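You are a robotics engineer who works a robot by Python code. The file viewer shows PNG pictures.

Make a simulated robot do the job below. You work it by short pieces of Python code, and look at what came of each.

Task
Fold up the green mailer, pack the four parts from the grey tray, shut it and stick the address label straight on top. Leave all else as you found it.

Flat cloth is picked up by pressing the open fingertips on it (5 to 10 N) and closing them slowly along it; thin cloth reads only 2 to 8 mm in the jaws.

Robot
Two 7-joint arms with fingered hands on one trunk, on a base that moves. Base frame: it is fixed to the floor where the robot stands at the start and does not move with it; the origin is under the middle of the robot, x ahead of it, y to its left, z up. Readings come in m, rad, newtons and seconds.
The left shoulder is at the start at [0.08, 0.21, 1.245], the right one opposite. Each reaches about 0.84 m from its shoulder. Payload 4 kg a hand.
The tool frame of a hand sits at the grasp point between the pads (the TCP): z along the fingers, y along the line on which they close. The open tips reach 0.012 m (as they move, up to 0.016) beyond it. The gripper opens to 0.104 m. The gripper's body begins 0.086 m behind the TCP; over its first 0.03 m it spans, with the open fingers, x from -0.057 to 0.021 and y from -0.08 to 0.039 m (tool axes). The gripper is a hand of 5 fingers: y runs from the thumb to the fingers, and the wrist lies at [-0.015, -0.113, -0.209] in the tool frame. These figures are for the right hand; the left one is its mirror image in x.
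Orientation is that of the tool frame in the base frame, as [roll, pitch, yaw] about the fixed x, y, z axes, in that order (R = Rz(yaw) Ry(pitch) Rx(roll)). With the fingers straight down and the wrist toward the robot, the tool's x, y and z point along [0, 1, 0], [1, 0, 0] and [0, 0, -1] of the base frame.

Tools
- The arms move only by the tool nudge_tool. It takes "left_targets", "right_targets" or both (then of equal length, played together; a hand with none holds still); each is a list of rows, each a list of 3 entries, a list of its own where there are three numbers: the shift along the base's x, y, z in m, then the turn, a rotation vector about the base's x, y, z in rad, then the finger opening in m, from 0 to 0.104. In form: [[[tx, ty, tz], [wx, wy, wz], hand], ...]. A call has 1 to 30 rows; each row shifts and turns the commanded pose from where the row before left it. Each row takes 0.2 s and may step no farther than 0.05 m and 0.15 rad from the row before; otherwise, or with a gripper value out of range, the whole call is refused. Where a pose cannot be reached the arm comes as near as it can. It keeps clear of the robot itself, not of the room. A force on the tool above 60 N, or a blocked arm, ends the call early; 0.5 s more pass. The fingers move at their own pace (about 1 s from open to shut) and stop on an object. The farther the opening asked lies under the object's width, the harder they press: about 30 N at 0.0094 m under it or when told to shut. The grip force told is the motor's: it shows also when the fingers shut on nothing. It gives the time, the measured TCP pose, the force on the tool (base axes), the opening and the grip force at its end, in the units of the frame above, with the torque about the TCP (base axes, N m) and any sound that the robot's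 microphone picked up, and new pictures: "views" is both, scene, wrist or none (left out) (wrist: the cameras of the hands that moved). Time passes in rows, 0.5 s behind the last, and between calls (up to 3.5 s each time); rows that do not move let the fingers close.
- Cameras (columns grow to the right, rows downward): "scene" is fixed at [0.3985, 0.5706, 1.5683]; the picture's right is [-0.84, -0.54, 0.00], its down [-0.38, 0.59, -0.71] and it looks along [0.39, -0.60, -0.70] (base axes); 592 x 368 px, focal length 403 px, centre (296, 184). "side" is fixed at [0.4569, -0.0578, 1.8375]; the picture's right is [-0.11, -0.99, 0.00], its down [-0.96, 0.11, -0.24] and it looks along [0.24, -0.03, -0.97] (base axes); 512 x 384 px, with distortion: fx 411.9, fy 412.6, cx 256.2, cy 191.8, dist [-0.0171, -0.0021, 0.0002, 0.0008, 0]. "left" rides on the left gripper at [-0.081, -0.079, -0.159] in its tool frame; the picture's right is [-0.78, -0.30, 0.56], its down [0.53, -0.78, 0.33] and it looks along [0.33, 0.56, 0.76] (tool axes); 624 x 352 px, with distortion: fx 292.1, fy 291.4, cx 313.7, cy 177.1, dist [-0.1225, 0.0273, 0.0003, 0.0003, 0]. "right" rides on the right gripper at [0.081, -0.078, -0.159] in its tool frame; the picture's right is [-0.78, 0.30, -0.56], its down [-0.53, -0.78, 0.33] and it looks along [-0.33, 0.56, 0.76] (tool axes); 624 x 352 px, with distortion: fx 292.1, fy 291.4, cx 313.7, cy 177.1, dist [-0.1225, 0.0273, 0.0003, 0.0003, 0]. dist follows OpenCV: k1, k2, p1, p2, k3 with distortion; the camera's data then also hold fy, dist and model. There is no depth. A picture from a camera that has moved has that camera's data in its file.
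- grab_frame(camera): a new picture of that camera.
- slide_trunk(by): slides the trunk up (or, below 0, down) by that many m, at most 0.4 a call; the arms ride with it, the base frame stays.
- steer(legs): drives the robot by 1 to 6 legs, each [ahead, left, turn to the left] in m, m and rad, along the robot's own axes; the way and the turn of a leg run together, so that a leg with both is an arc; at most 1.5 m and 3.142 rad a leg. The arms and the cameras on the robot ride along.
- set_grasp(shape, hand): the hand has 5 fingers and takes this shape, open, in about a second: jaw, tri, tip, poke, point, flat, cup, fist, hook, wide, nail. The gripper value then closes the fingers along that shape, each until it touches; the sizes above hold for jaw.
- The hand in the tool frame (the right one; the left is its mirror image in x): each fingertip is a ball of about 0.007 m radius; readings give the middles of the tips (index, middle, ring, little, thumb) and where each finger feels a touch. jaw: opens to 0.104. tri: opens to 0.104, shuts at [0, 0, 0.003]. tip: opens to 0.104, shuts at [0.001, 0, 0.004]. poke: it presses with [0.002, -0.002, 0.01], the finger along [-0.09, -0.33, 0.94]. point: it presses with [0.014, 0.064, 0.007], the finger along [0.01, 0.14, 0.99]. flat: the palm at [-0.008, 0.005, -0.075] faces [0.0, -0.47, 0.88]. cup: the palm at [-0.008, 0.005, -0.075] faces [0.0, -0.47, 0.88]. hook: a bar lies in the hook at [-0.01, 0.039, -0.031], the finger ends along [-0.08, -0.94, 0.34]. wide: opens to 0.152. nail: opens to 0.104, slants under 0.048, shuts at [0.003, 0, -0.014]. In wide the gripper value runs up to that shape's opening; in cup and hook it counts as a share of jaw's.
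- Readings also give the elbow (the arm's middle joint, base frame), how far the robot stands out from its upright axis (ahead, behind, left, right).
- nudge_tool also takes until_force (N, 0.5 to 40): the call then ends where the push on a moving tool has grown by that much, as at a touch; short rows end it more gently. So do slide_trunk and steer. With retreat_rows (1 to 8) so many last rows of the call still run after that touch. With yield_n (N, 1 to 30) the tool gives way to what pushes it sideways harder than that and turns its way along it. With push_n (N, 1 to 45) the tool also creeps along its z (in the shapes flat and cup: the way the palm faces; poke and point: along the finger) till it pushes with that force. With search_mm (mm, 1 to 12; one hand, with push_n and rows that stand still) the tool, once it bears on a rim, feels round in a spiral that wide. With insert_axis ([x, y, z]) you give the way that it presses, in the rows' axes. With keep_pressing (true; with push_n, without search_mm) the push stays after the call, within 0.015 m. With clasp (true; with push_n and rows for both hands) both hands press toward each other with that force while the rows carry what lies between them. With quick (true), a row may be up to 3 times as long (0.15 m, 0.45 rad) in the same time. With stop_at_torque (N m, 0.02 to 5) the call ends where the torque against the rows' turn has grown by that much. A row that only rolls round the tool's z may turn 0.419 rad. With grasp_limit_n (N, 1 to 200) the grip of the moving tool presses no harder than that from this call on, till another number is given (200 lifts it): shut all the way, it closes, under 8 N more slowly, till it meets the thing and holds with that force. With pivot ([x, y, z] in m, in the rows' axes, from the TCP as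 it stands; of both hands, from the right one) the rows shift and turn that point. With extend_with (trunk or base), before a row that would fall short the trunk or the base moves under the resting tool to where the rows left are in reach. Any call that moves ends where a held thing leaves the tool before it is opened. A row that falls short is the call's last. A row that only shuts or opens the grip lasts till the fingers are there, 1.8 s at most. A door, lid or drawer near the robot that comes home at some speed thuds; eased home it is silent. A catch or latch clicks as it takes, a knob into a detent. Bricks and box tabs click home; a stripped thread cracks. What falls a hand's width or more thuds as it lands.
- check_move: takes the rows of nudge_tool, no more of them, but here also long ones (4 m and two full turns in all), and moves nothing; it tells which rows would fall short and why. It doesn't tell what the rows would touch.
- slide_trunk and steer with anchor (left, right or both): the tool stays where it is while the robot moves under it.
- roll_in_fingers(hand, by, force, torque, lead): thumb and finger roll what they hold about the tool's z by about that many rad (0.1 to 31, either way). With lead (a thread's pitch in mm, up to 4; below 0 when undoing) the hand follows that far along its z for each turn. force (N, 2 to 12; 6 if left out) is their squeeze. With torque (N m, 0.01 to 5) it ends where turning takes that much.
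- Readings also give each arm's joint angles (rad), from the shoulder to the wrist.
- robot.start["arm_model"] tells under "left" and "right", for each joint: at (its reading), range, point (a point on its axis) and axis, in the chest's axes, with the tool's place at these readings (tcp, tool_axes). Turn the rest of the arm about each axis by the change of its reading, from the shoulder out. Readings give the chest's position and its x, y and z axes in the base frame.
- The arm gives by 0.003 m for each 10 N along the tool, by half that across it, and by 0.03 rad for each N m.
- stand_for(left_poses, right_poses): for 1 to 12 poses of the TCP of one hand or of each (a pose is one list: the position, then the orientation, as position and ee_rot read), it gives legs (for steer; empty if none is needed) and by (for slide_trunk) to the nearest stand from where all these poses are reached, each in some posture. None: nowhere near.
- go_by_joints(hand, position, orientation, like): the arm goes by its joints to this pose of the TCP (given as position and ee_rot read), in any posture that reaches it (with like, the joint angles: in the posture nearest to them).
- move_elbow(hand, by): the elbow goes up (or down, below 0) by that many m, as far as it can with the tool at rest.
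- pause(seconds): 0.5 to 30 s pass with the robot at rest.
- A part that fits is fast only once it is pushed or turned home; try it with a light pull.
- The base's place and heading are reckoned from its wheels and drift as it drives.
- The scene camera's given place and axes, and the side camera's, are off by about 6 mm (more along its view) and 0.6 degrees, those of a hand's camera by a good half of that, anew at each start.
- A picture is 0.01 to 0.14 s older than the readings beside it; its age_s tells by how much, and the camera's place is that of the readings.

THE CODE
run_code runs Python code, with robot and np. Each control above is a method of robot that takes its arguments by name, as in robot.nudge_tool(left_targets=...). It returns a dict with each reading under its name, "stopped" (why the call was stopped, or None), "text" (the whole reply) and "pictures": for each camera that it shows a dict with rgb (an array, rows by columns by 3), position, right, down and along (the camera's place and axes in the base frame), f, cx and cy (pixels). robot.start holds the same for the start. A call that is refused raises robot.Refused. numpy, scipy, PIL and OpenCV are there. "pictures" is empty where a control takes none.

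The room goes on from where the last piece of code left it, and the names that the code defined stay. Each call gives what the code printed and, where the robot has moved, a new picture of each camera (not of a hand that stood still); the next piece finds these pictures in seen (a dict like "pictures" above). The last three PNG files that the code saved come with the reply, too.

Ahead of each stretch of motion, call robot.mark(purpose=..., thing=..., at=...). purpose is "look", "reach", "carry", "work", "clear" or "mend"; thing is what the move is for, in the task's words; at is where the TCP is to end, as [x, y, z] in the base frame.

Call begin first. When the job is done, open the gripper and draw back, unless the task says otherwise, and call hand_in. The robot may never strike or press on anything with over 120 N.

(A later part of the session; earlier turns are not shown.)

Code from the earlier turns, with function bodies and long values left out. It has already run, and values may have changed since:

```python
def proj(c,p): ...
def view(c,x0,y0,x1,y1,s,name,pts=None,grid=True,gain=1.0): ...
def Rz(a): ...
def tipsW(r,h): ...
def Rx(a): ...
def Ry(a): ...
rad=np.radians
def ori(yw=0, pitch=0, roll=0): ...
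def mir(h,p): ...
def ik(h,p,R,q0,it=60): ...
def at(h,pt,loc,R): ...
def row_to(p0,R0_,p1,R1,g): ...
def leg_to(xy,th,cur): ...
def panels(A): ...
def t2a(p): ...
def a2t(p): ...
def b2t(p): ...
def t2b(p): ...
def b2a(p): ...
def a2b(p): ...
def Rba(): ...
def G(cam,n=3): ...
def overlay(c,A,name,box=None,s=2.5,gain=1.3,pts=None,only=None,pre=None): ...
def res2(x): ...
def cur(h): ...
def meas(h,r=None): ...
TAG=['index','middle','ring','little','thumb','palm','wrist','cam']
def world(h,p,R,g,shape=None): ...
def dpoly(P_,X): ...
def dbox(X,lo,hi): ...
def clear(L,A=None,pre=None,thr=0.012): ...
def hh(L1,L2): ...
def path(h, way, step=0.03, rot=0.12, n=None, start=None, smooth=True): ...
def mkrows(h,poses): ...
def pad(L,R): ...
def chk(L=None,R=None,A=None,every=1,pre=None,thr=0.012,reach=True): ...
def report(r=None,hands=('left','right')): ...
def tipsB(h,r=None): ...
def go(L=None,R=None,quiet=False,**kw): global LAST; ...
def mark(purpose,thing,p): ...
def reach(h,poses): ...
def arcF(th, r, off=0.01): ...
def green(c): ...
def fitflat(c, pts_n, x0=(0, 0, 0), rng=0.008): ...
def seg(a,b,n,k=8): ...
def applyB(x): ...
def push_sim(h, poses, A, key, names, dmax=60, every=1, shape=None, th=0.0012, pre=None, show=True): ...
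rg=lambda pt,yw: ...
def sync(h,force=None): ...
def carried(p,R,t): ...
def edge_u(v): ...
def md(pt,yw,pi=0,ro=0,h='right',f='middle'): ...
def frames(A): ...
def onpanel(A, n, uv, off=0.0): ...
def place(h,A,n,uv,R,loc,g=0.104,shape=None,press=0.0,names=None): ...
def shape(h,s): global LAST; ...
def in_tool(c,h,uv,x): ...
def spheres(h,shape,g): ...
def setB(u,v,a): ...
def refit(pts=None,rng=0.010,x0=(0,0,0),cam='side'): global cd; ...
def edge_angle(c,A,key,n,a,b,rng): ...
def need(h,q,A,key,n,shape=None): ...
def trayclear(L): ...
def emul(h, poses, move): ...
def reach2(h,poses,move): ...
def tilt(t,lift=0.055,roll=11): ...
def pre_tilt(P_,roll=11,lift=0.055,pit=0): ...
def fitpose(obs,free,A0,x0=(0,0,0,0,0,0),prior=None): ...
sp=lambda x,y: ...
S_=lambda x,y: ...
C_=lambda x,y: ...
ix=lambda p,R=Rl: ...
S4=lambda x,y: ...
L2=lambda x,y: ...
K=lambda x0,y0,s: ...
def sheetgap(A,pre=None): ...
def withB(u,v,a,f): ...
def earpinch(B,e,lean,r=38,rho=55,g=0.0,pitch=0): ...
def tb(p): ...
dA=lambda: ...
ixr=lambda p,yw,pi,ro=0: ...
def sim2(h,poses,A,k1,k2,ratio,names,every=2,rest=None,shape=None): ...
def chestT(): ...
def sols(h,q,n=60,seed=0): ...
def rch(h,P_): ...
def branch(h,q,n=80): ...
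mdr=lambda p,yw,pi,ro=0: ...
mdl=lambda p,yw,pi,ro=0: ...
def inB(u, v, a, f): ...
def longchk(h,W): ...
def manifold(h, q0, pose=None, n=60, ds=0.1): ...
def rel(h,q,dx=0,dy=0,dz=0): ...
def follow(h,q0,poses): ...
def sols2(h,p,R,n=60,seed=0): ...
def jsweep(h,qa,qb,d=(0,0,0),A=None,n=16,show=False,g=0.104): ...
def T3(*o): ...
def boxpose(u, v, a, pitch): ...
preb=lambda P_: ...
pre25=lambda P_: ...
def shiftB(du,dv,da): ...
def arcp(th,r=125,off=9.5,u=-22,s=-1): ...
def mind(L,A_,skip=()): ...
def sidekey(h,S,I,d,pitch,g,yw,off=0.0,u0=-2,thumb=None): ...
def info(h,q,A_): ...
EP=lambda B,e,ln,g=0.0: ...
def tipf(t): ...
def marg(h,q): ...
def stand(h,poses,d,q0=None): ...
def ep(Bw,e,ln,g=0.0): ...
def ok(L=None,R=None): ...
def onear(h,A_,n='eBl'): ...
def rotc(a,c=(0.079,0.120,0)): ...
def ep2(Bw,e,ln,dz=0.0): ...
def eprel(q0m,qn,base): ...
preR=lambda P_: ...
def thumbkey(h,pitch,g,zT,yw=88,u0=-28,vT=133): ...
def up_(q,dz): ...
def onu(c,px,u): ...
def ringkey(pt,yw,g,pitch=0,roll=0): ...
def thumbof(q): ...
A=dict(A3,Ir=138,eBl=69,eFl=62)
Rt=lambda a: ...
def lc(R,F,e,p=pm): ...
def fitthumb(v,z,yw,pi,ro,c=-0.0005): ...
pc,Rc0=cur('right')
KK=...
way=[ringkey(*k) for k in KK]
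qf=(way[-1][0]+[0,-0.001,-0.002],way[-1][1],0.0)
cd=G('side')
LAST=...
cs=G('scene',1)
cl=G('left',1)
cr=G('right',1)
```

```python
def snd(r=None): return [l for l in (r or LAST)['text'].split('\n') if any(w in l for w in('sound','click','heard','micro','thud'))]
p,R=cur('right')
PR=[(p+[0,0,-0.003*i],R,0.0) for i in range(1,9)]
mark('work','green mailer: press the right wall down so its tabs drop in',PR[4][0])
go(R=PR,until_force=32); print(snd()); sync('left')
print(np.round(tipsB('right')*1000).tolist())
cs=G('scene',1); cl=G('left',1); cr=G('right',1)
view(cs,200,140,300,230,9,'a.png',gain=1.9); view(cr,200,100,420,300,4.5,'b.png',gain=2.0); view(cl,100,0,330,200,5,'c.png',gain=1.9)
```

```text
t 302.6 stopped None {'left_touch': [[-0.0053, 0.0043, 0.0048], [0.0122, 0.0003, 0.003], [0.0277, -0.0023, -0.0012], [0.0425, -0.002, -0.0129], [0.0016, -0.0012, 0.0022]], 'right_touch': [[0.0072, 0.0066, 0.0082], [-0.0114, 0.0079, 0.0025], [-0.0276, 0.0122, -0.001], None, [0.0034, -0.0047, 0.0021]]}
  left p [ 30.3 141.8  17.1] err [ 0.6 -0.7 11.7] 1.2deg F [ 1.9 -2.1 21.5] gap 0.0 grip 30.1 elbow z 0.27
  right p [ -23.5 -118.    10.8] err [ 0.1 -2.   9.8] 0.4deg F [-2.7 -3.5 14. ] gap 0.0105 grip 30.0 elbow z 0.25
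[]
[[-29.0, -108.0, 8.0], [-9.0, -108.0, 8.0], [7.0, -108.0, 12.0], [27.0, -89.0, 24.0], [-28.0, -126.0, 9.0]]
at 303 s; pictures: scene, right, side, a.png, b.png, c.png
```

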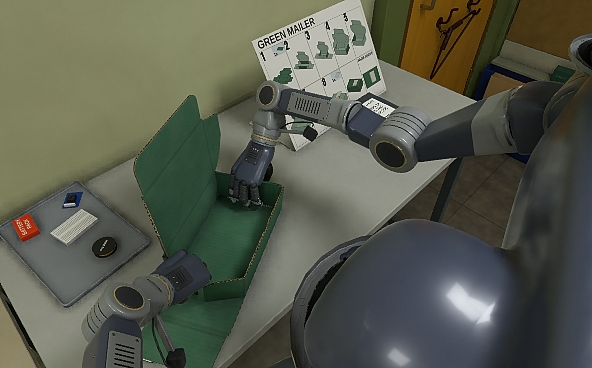

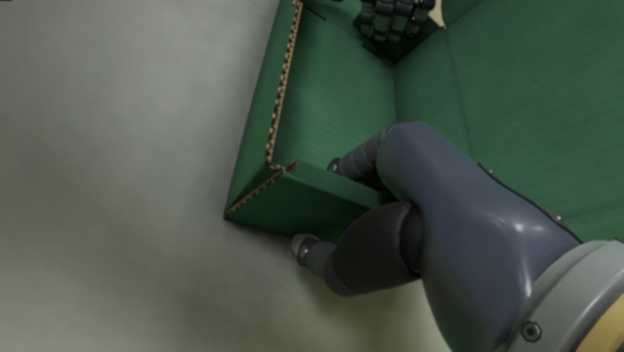

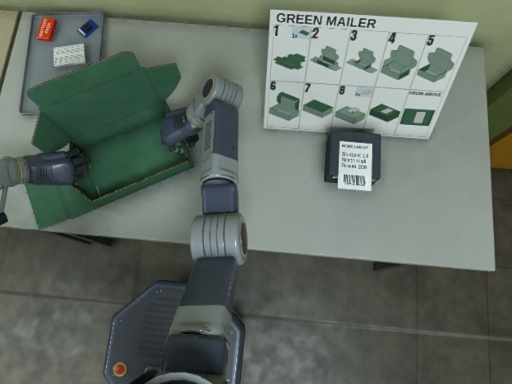

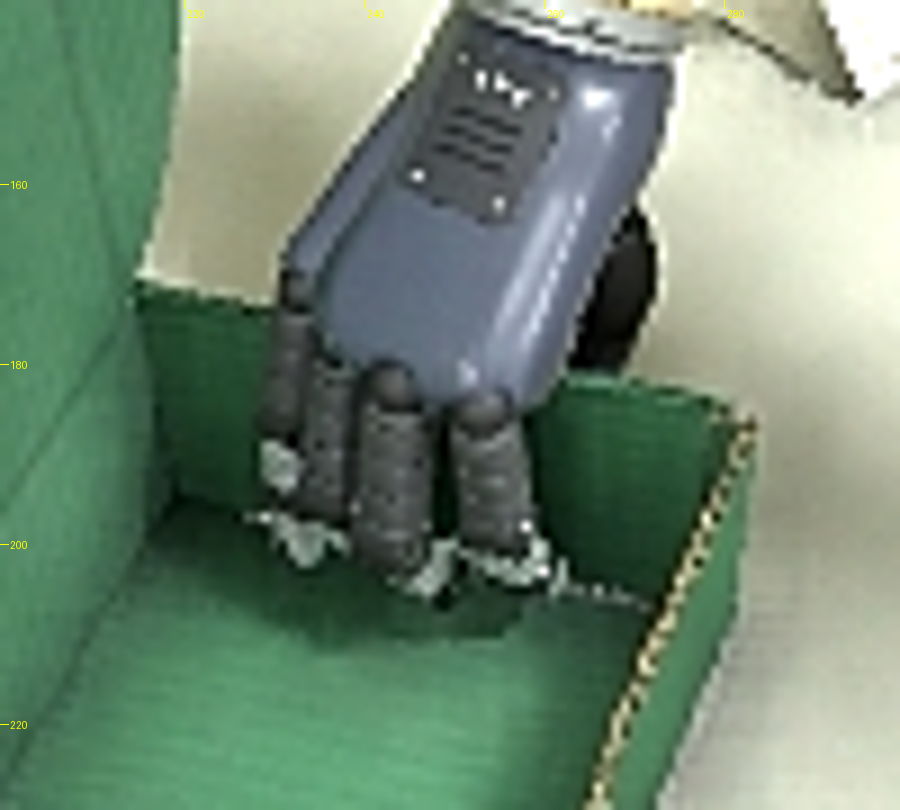

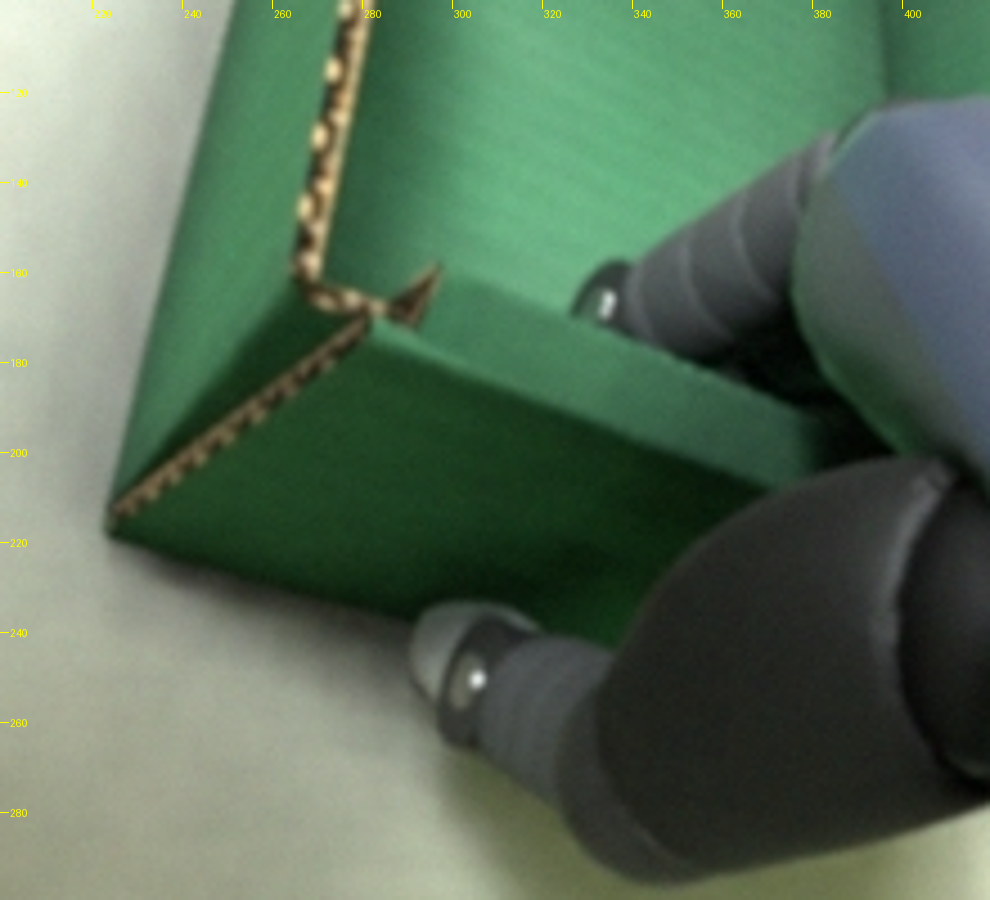

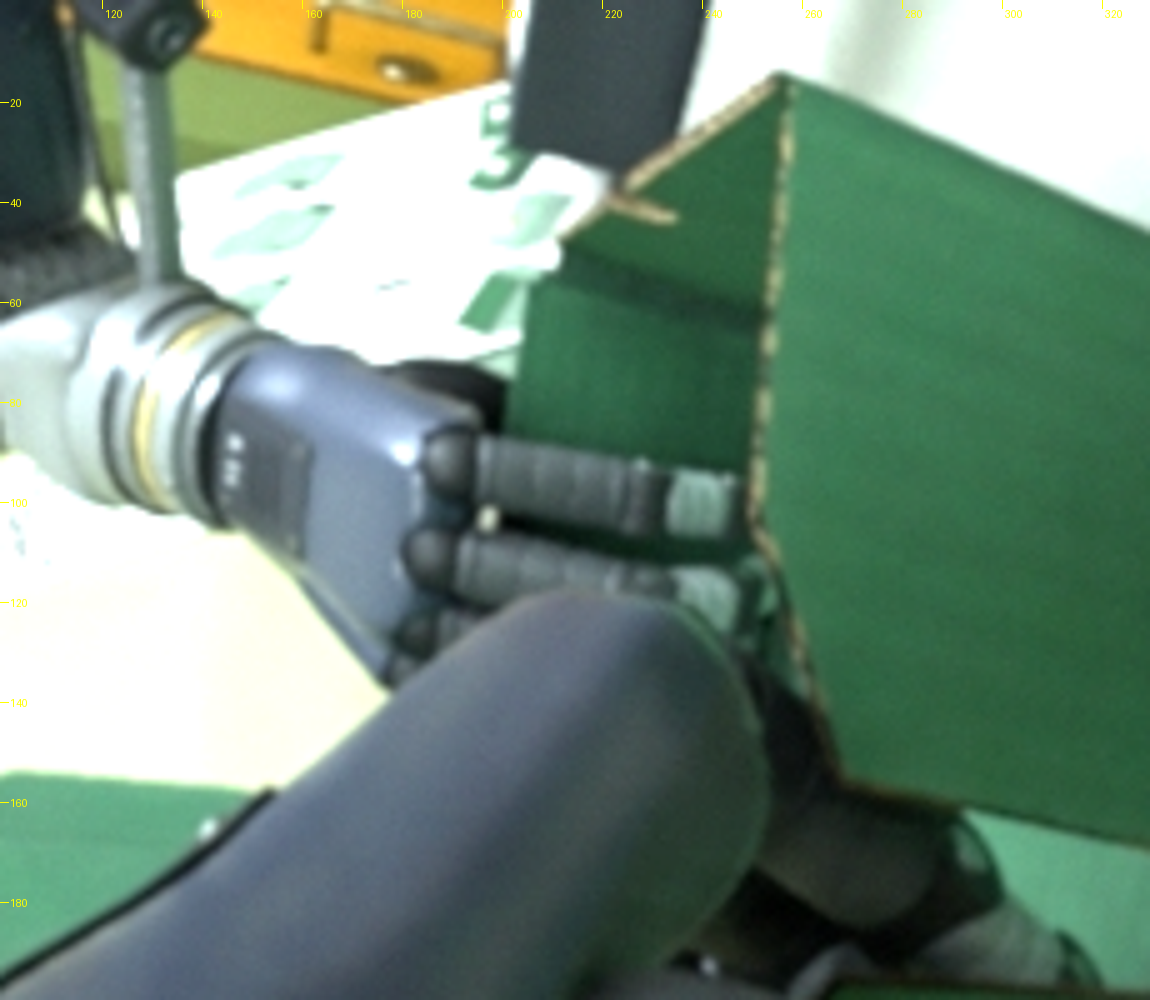

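```python
cr=G('right',10); cs=G('scene',10); cd=G('side',10)
view(cr,260,150,320,195,18,'a.png',gain=2.2); view(cs,215,165,290,215,14,'b.png',gain=2.6); view(cd,150,120,205,175,16,'c.png',gain=2.2)
P0=np.array([-0.073,-0.122,0.077]); f0=proj(cr,b2t(P0[None]))[0]
J=np.array([proj(cr,b2t((P0+0.001*e)[None]))[0]-f0 for e in np.eye(3)]).T; print(f0,np.round(J,2))
```

```text
[293.1576 182.3317] [[ 2.14  0.31  1.28]
 [ 0.79 -2.23 -0.82]]
at 303 s; pictures: a.png, b.png, c.png
```

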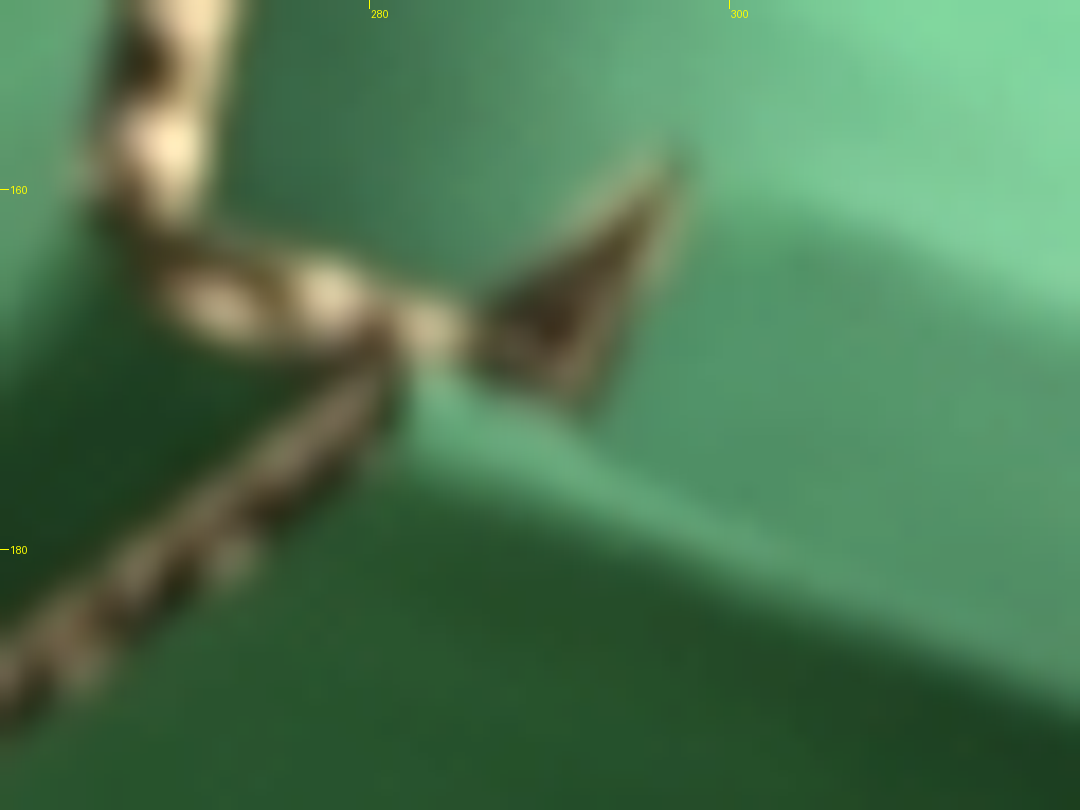

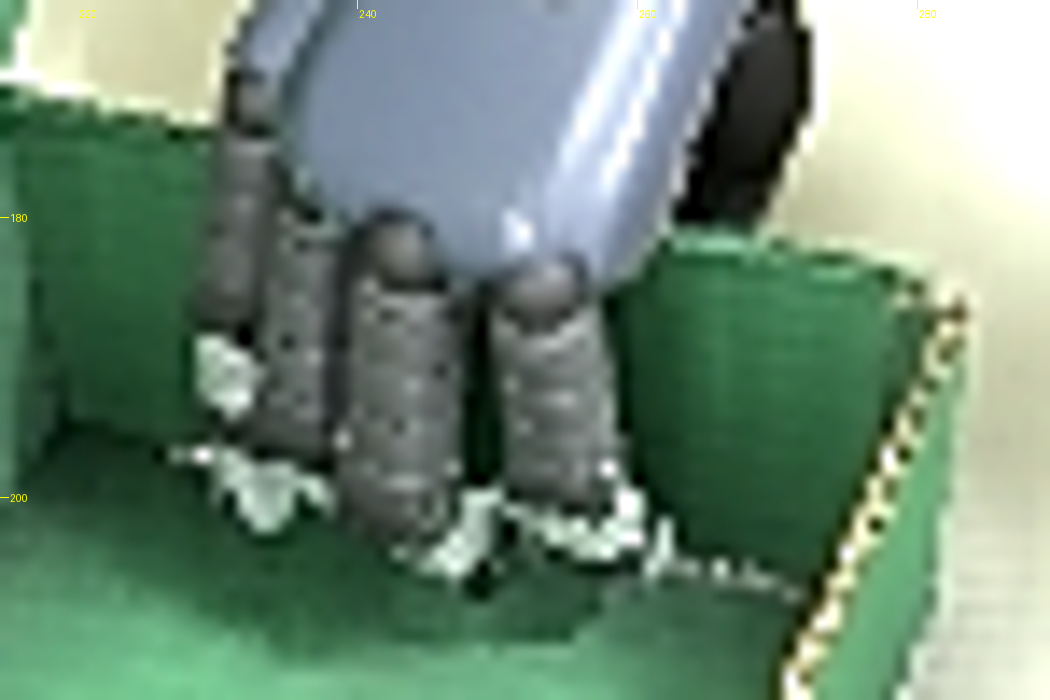

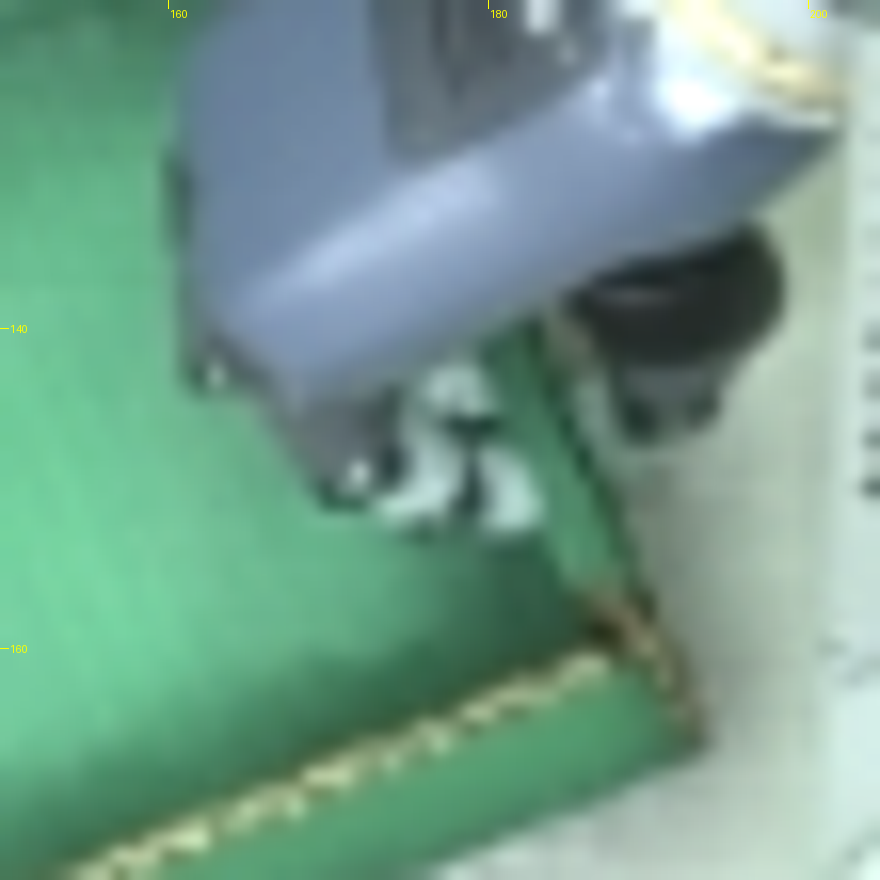

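```python
pm,Rm=meas('right'); print(np.round(pm*1000,1))
top=np.array([[-0.073,-0.119,0.078],[0.073,-0.119,0.078]])
def segd(L):
    P_=L[:,:3].copy(); u=np.clip(P_[:,0],-0.073,0.073); d=np.linalg.norm(P_-np.c_[u,np.full(len(u),-0.119),np.full(len(u),0.078)],axis=1)-L[:,3]-0.001; i=d.argmin(); n=P_[i]-[u[i],-0.119,0.078]
    return '%s %.0f n=%s'%(TAG[int(L[i,4])],d[i]*1000,np.round(n/np.linalg.norm(n),1))
for yw in(76,84):
  for pi in(0,8):
    for ro in(0,10,15,20,25,30):
        R=ori(yw,pi,ro); L=world('right',np.array([-0.023,-0.118,0.0]),R,0.008); L[:,2]+=0.003-(L[L[:,4]<5,2]-L[L[:,4]<5,3]).min()
        print(yw,pi,ro,'tcpz %.0f'%((0.003-(world('right',np.zeros(3),R,0.008)[:,2]-L[:,3]).min())*1000),[segd(L[L[:,4]==t]) for t in(3,4,5)],clear(L,dict(A,Ir=180),thr=0.005).get('Dr',''))
```

```text
[ -23.5 -118.    10.8]
76 0 0 tcpz 14 ['little 2 n=[0.  0.9 0.4]', 'thumb 3 n=[ 0.  -1.   0.1]', 'palm 7 n=[0.  0.4 0.9]'] 
76 0 10 tcpz 16 ['little -4 n=[0.  1.  0.2]', 'thumb 6 n=[ 0.  -1.   0.1]', 'palm -2 n=[0.  0.5 0.9]'] 
76 0 15 tcpz 17 ['little -8 n=[0.  0.7 0.7]', 'thumb 8 n=[ 0.  -1.   0.1]', 'palm -6 n=[0.  0.5 0.9]'] 
76 0 20 tcpz 20 ['little -9 n=[ 0.   0.6 -0.8]', 'thumb 9 n=[ 0.  -1.   0.1]', 'palm -10 n=[0.  0.6 0.8]'] 
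76 0 25 tcpz 22 ['little -5 n=[ 0. -0. -1.]', 'thumb 10 n=[ 0.  -1.   0.2]', 'palm -13 n=[ 0.   1.  -0.1]'] 
76 0 30 tcpz 24 ['little -0 n=[ 0.  -0.1 -1. ]', 'thumb 12 n=[ 0.  -1.   0.1]', 'palm -10 n=[ 0.  -0.9 -0.5]'] wrist -1
76 8 0 tcpz 16 ['little -3 n=[0.  0.8 0.6]', 'thumb 12 n=[ 0. -1.  0.]', 'palm 7 n=[0.  0.1 1. ]'] 
76 8 10 tcpz 16 ['little -10 n=[ 0.   1.  -0.1]', 'thumb 15 n=[ 0. -1. -0.]', 'palm -2 n=[0. 0. 1.]'] 
76 8 15 tcpz 16 ['little -8 n=[ 0.  -0.9 -0.4]', 'thumb 16 n=[ 0. -1. -0.]', 'palm -7 n=[ 0. -0.  1.]'] 
76 8 20 tcpz 18 ['little -5 n=[ 0.  -0.5 -0.9]', 'thumb 17 n=[ 0. -1. -0.]', 'palm -11 n=[ 0.  -0.3  0.9]'] 
76 8 25 tcpz 20 ['little -2 n=[ 0.  -0.8 -0.6]', 'thumb 18 n=[ 0. -1. -0.]', 'palm -12 n=[ 0.  -0.6 -0.8]'] 
76 8 30 tcpz 22 ['little 1 n=[ 0.  -0.6 -0.8]', 'thumb 19 n=[ 0. -1. -0.]', 'palm -11 n=[0.  0.4 0.9]'] 
84 0 0 tcpz 14 ['little 8 n=[0.  0.9 0.5]', 'thumb 4 n=[ 0.  -1.   0.1]', 'palm 9 n=[0.  0.5 0.9]'] 
84 0 10 tcpz 16 ['little 3 n=[0.  0.9 0.5]', 'thumb 6 n=[ 0.  -1.   0.1]', 'palm 2 n=[0.  0.3 1. ]'] 
84 0 15 tcpz 17 ['little 1 n=[0.  1.  0.2]', 'thumb 6 n=[ 0.  -1.   0.1]', 'palm -2 n=[0.  0.3 0.9]'] 
84 0 20 tcpz 20 ['little 1 n=[ 0.   1.  -0.1]', 'thumb 7 n=[ 0.  -1.   0.2]', 'palm -6 n=[0.  0.4 0.9]'] wrist 4
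84 0 25 tcpz 22 ['little 1 n=[ 0.   0.9 -0.5]', 'thumb 7 n=[ 0.  -1.   0.2]', 'palm -10 n=[0.  0.6 0.8]'] wrist -5
84 0 30 tcpz 24 ['little 4 n=[ 0.   0.7 -0.7]', 'thumb 8 n=[ 0.  -1.   0.2]', 'palm -13 n=[ 0.  -0.6  0.8]'] wrist -14
84 8 0 tcpz 16 ['little 2 n=[0.  0.7 0.7]', 'thumb 13 n=[ 0. -1.  0.]', 'palm 9 n=[0.  0.2 1. ]'] 
84 8 10 tcpz 16 ['little -3 n=[0.  0.8 0.6]', 'thumb 14 n=[ 0. -1. -0.]', 'palm -0 n=[0.  0.3 1. ]'] 
84 8 15 tcpz 16 ['little -7 n=[0.  0.7 0.7]', 'thumb 15 n=[ 0. -1. -0.]', 'palm -5 n=[0.  0.4 0.9]'] 
84 8 20 tcpz 18 ['little -7 n=[ 0.   0.9 -0.3]', 'thumb 15 n=[ 0. -1. -0.]', 'palm -9 n=[ 0.  -0.1  1. ]'] 
84 8 25 tcpz 20 ['little -4 n=[ 0.   0.6 -0.8]', 'thumb 15 n=[ 0. -1. -0.]', 'palm -13 n=[ 0.  -0.2  1. ]'] wrist 4
84 8 30 tcpz 22 ['little -0 n=[ 0.   0.4 -0.9]', 'thumb 15 n=[ 0. -1. -0.]', 'palm -12 n=[ 0.  0. -1.]'] wrist -1
at 303 s; pictures: none, as the robot has not moved
```

```python
def wk(z,yw,pi,ro,u=-23,v=-117.5): return (np.array([u,v,z])/1000,ori(yw,pi,ro),0.0)
PR=[wk(10,76.5,1,3),wk(14,77,2,7),wk(17,77.5,3,11),wk(20,78,4,15),wk(21,78,4,17)]
DN=[wk(z,78,4,17) for z in(19,17,15,13,11,9,7,5,3)]
ok(R=PR+DN)
mark('work','green mailer: press the right wall\'s top down with the palm',DN[2][0])
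go(R=PR,grasp_limit_n=12); print(snd())
go(R=DN,until_force=35); print(snd())
if LAST['stopped']: sync('left')
print(np.round(tipsB('right')*1000).tolist(),LAST['right_torque'])
cs=G('scene',2); cl=G('left',2); cr=G('right',2)
view(cs,200,140,300,230,9,'a.png',gain=1.9); view(cr,180,80,420,320,4,'b.png',gain=2.0); view(cl,100,0,330,200,5,'c.png',gain=1.9)
```

```text
Traceback (most recent call last):
  File "code196", line 4, in <module>
    ok(R=PR+DN)
    ~~^^^^^^^^^
  File "code162", line 5, in ok
    if not t.startswith('every'): raise RuntimeError(t)
                                  ^^^^^^^^^^^^^^^^^^^^^
RuntimeError: right hand would fall short: row 3, 4, 11 (row 3: joint 4 at its end (1 is at the shoulder); short by 0.002 m and 0.07 rad; no clear posture reaches the last pose from he
at 303 s; pictures: scene, side
```

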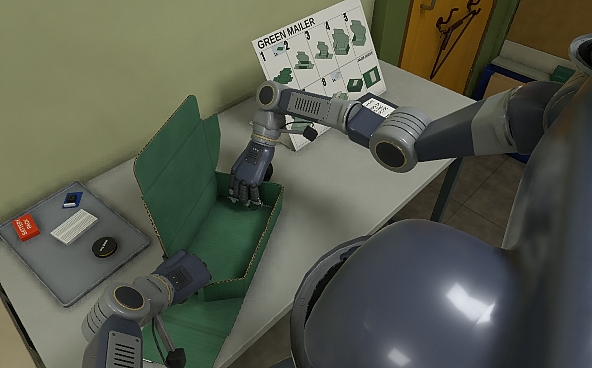

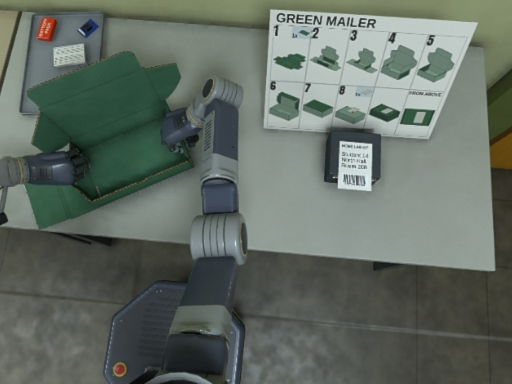

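```python
print(np.round(cur('left')[0]*1000,1),np.round(meas('left')[0]*1000,1))
ql=cur('left'); pl=meas('left')[0]
angs=[0,-2,-5,-8,-11,-14,-17,-19,-20,-20,-20]
ks_=[wk(10,76,0,0),wk(13,76,0,0),wk(13,76,0,0),wk(13,76,0,0),wk(13,76,0.5,2),wk(14,76.5,1,4),wk(15,77,2,7),wk(17,77.5,3,10),wk(19,78,3.5,13),wk(20,78,4,15.5),wk(21,78,4,17)]
PR=[rotc(a)(q) for a,q in zip(angs,ks_)]
PL=[(ql[0]+[0,0,dz/1000],ql[1],0.0) for dz in(2,3,3,3,3,3,3,3,2,0,-1)]
DN=[rotc(-20)(wk(z,78,4,17)) for z in(19,15,11,7,3)]
ok(L=PL,R=PR+DN)
c=np.array([0.079,0.12,0])
for a in(-10,-20):
    print({k:v for k,v in clear(world('left',pl,ql[1],0.0),dict(A,F=85,eFl=63,eBl=65-a,B=91,L=-4),lambda P_:(P_-c)@Rz(rad(a)).T+c,thr=0.012).items() if k in('eFl','Dl')})
print(clear(world('right',*PR[-1]),None,thr=0.05))
mark('mend','green mailer: turn the box square again',PR[-1][0])
go(L=PL,R=PR[:5]+PR[5:]); print(snd())
o=c-Rz(rad(-20))@c; shiftB(o[0]*1000,o[1]*1000,-20)
print(np.round(tipsB('right')*1000).tolist(),LAST['right_torque'])
cs=G('scene',2); cd=G('side',2); cl=G('left',2); cr=G('right',2)
A.update(F=85,eFl=63,eBl=85,B=91,L=-3,Ir=180)
overlay(cs,A,'a.png',box=(120,100,340,368),s=4,gain=1.5); overlay(cr,A,'b.png',s=2,gain=1.8); overlay(cd,A,'c.png',box=(0,40,260,230),s=4.6,gain=1.4)
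```

```text
[ 31.  141.3  11.6] [ 30.3 141.8  17.1]
{'eFl': 'palm 8', 'Dl': 'palm 1'}
{'eFl': 'thumb 0', 'Dl': 'palm 4'}
{'table': 'ring 8'}
t 305.3 stopped None {'left_touch': [[-0.0051, 0.004, 0.0039], [0.0129, 0.0008, 0.0036], [0.0276, -0.0022, 0.0001], [0.0416, -0.0018, -0.0121], [0.0019, 0.0001, 0.0031]], 'right_touch': [[0.004, 0.0034, 0.0026], [-0.01, 0.005, 0.0025], [-0.0277, 0.0091, -0.0021], [-0.0491, 0.0188, -0.0703], [-0.0009, -0.0059, 0.0022]]}
  left p [ 30.  142.1  17.8] err [-1.1  0.8  7.2] 0.5deg F [ 2.1 -1.8 30.1] gap 0.0 grip 29.9 elbow z 0.27
  right p [-99.  -67.7  23. ] err [-0.9  0.6  2. ] 3.4deg F [-1.6  3.5 -0.1] gap 0.0074 grip 30.0 elbow z 0.19
[]
box [ 11.2 118.6  -1. ] 9.5
[[-28.0, -110.0, 22.0], [-12.0, -108.0, 18.0], [5.0, -108.0, 18.0], [26.0, -92.0, 27.0], [-25.0, -127.0, 19.0]] [-0.82, -1.58, 1.06]
at 305 s; pictures: scene, right, side, a.png, b.png, c.png
```

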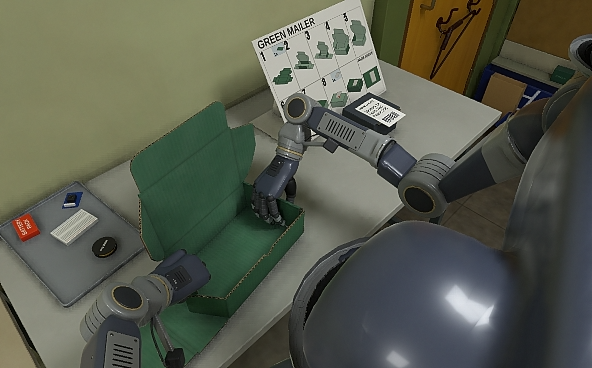

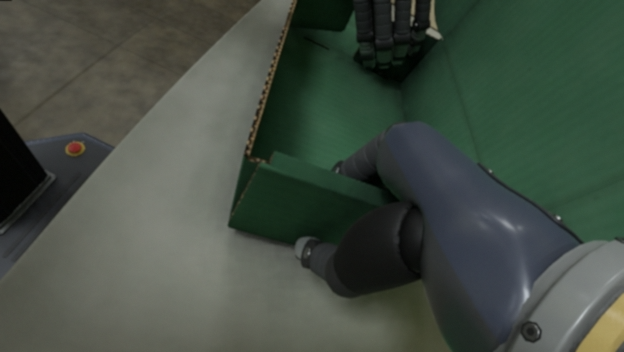

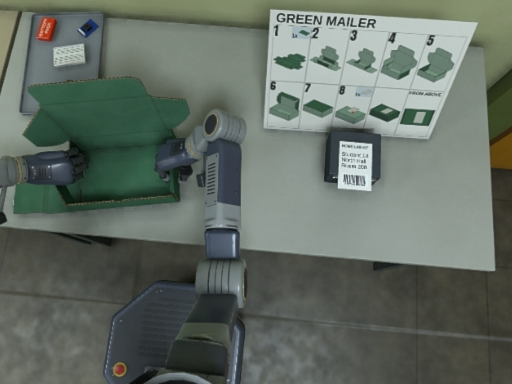

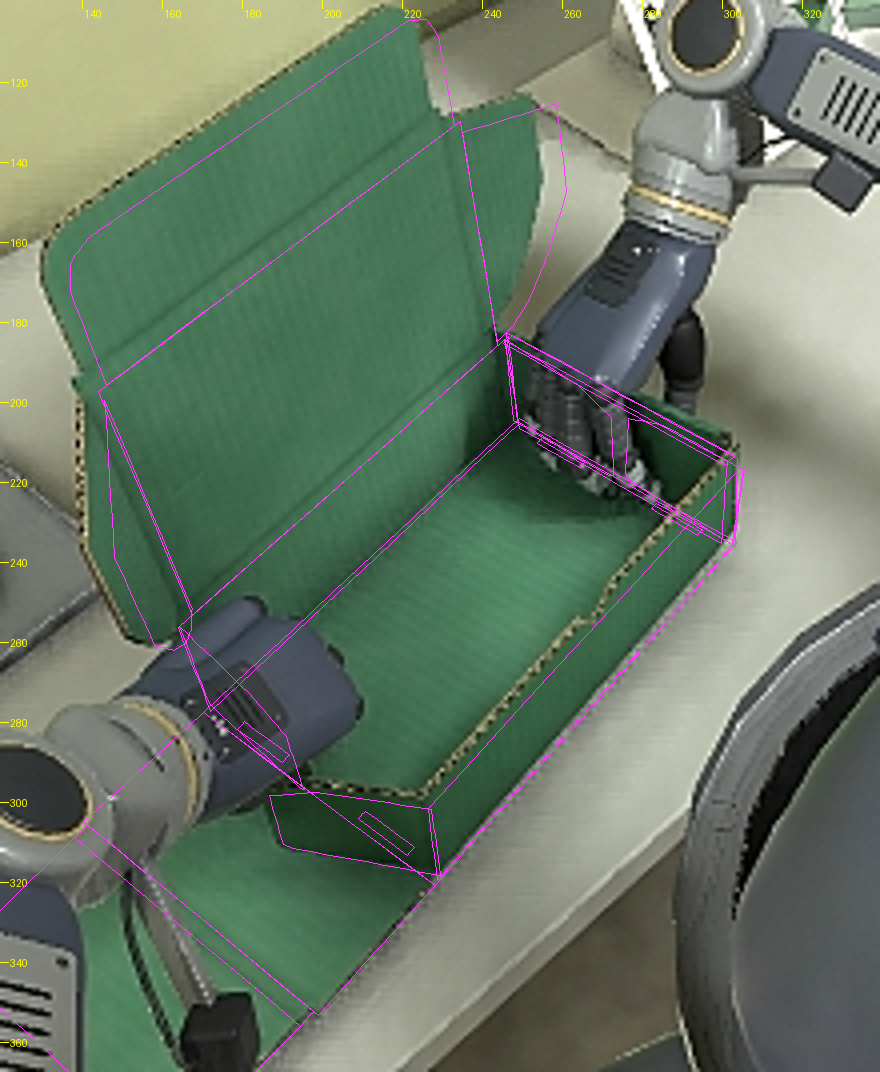

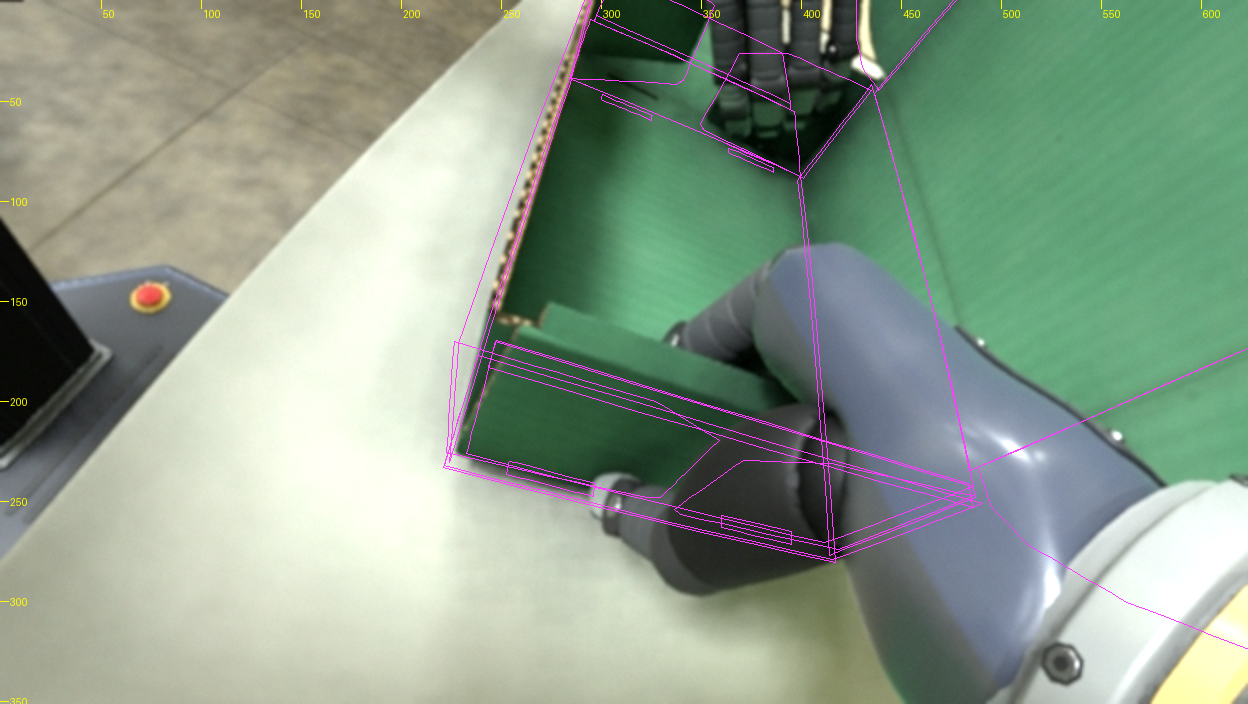

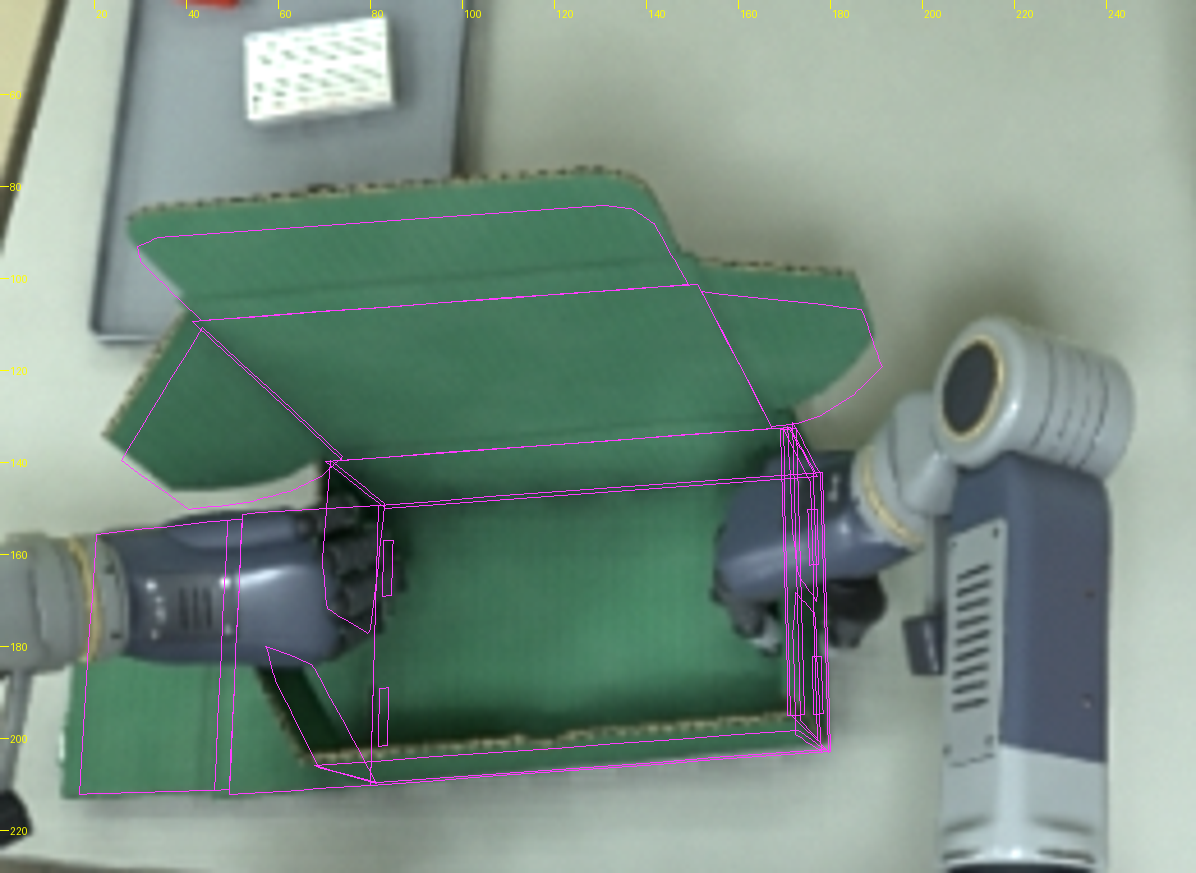

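```python
cs=G('scene',3); cd=G('side',3); cl=G('left',3); cr=G('right',3)
view(cs,180,60,460,300,3.5,'a.png'); view(cl,0,0,624,352,2,'b.png'); view(cr,0,0,624,352,2,'c.png')
report()
```

```text
t 305.3 stopped None {'left_touch': [[-0.0051, 0.004, 0.0039], [0.0129, 0.0008, 0.0036], [0.0276, -0.0022, 0.0001], [0.0416, -0.0018, -0.0121], [0.0019, 0.0001, 0.0031]], 'right_touch': [[0.004, 0.0034, 0.0026], [-0.01, 0.005, 0.0025], [-0.0277, 0.0091, -0.0021], [-0.0491, 0.0188, -0.0703], [-0.0009, -0.0059, 0.0022]]}
  left p [ 25.4 124.   17.8] err [-1.3  0.4  7.2] 0.5deg F [ 2.6 -1.  30.1] gap 0.0 grip 29.9 elbow z 0.27
  right p [ -24.  -117.2   23. ] err [-1.   0.3  2. ] 3.4deg F [-2.7  2.7 -0.1] gap 0.0074 grip 30.0 elbow z 0.19
at 305 s; pictures: a.png, b.png, c.png
```

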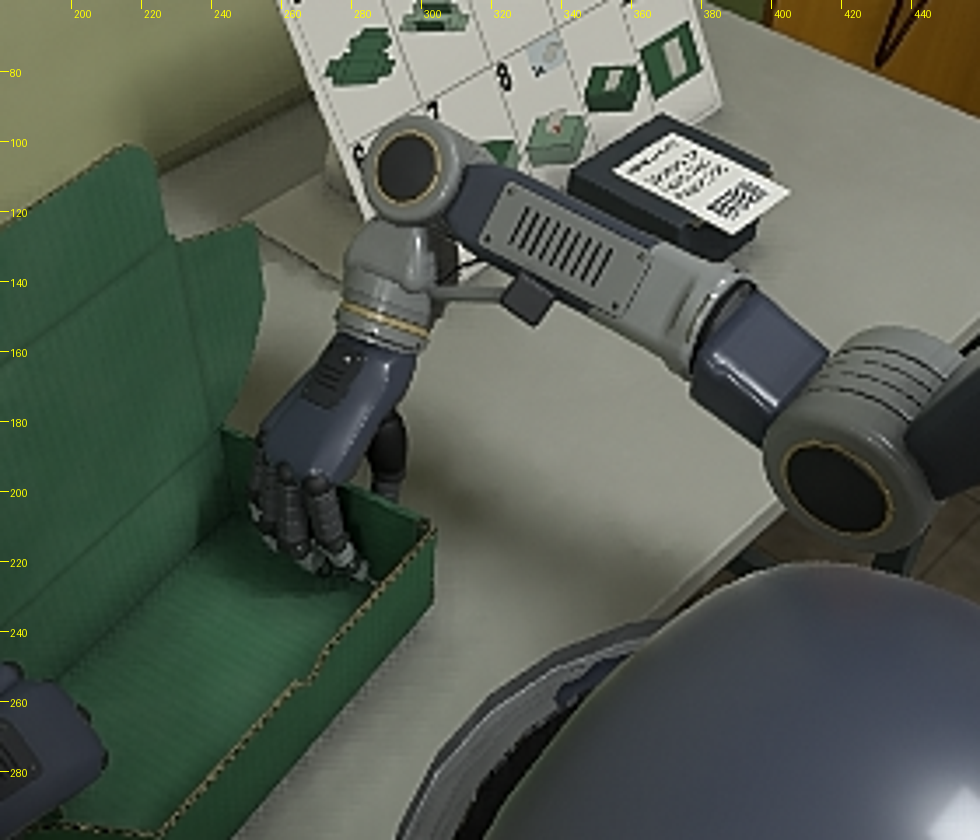

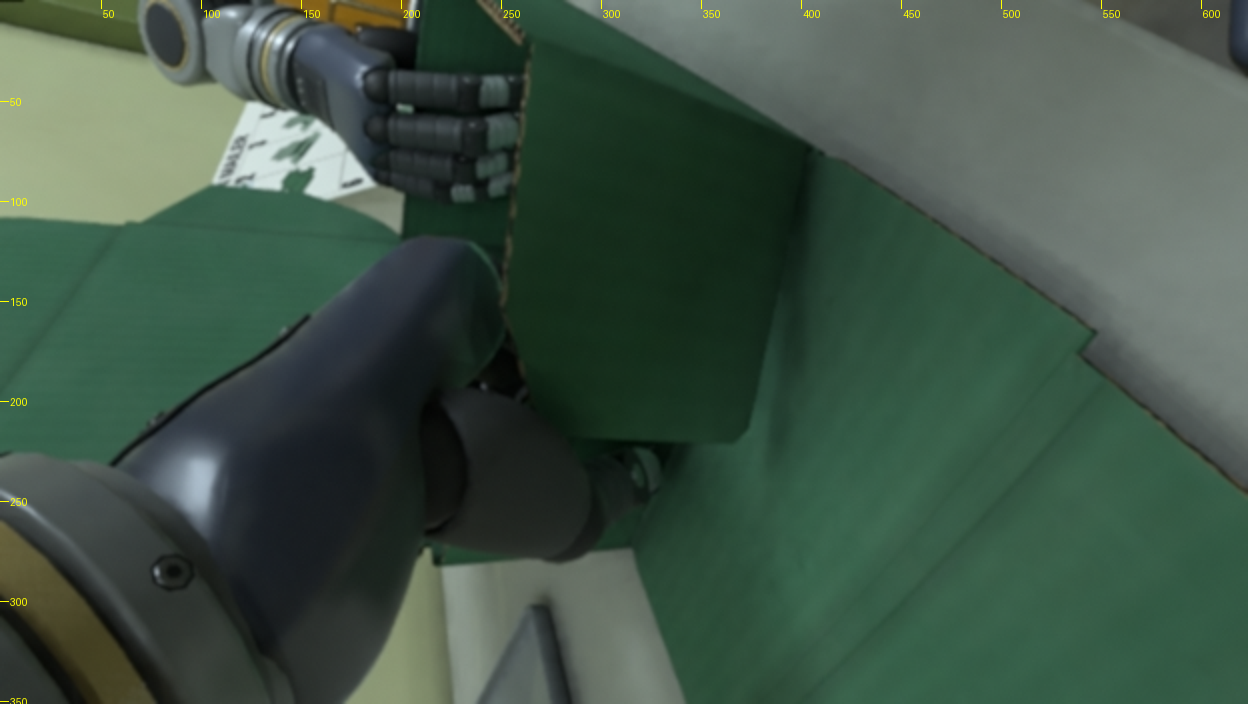

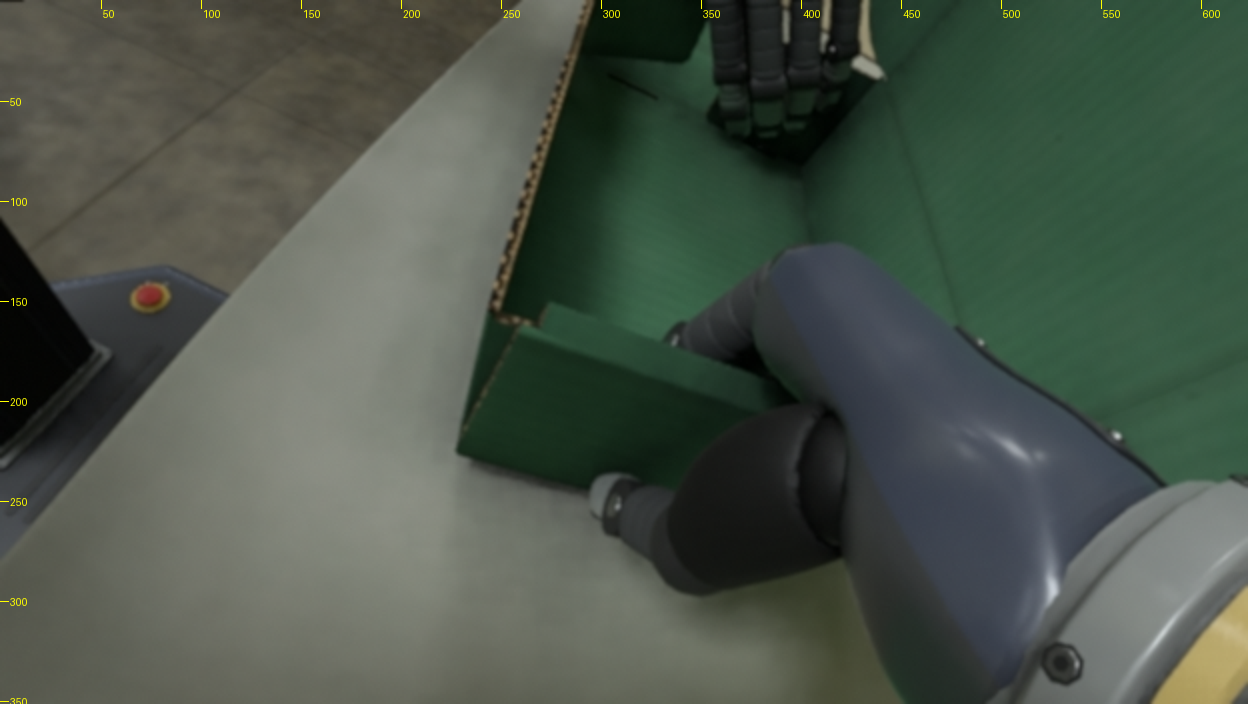

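```python
mark('work','green mailer: press the right wall top down till its tabs click',wk(8,78,4,17)[0])
P_=[wk(z,78,4,17) for z in (21,21,19,17,15,13,11,9,7)]
ok(R=P_)
r=go(R=P_,grasp_limit_n=8,until_force=30)
print(snd()); print(np.round(tipsB('right')*1000)); print(r['text'][:1500])
```

```text
t 307.5 stopped None {'left_touch': [[-0.0049, 0.0032, 0.0044], [0.0118, 0.0014, 0.0036], [0.0274, -0.0018, -0.0014], [0.0419, -0.0015, -0.0127], [0.0018, 0.0006, 0.004]], 'right_touch': [[0.0045, 0.0019, 0.0021], None, None, [-0.0491, 0.0185, -0.0719], [0.0035, -0.0085, 0.0027]]}
  left p [ 24.9 123.   16.2] err [-1.7 -0.6  5.6] 0.3deg F [ 2.9 -2.4 22.6] gap 0.0 grip 30.3 elbow z 0.27
  right p [ -24.5 -115.7   18. ] err [-1.5  1.8 11. ] 2.8deg F [-6.6  3.9 19.7] gap 0.0133 grip 8.1 elbow z 0.19
[]
[[ -30. -108.   18.]
 [ -12. -106.   14.]
 [   4. -105.   12.]
 [  23.  -95.   21.]
 [ -29. -129.   15.]]
clock: 307.5
left_position: [0.8051, 0.3575, 0.8689]
left_ee_rot: [3.063, -0.526, -0.216]
left_contact_force: [2.8, -2.5, 22.6]
left_torque: [0.06, -0.19, -0.12]
left_finger_gap: 0.0
left_finger_force: 30.3
left_shape: jaw
left_fingertips: [[-0.0041, 0.0079, 0.0037], [0.0128, 0.0051, 0.004], [0.0275, 0.0027, 0.0001], [0.043, 0.0023, -0.0122], [0.001, -0.0049, 0.0022]]
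left_touch: [[-0.0049, 0.0032, 0.0044], [0.0118, 0.0014, 0.0036], [0.0274, -0.0018, -0.0014], [0.0419, -0.0015, -0.0127], [0.0018, 0.0006, 0.004]]
left_joint angles: [1.206, 0.967, -1.854, 1.463, 1.761, -0.684, -1.824]
left_elbow: [0.524, 0.6869, 1.1231]
right_position: [0.7463, 0.121, 0.8707]
right_ee_rot: [3.077, -0.255, 2.938]
right_contact_force: [-6.4, 4.2, 19.7]
right_torque: [-0.7, -1.2, 0.78]
right_finger_gap: 0.0133
right_finger_force: 8.1
right_shape: jaw
right_fingertips: [[0.0066, 0.0061, 0.0022], [-0.0108, 0.0119, 0.0017], [-0.027, 0.0151, 0.0002], [-0.0418, 0.029, -0.0118], [0.002, -0.0137, 0.0026]]
right_touch: [[0.0045, 0.0019, 0.0021], -, -, [-0.0491, 0.0185, -0.0719], [0.0035, -0.0085, 0.0027]]
right_joint angles: [0.017, 0.668, -0.129, 0.904, 0.82, -1.707, -1.34]
right_elbow: [0.4883, 0.017, 1.0409]
right joints allow a turn about the tool's z of: [3.491, -0.698]
trunk travel left (down, up): [-0.665, 0.175]
robot x, y, heading: [0.2871, 0.2803, -0.202]
stands out: [0.59, 0.27, 0.524, 0.275]
chest position: [0.2836, 0.2795, 1.2901]
chest axes: [[0.9795, -0.2015, 0.0025], [0.2015, 0.9795, -0.00
at 308 s; pictures: scene, right, side
```

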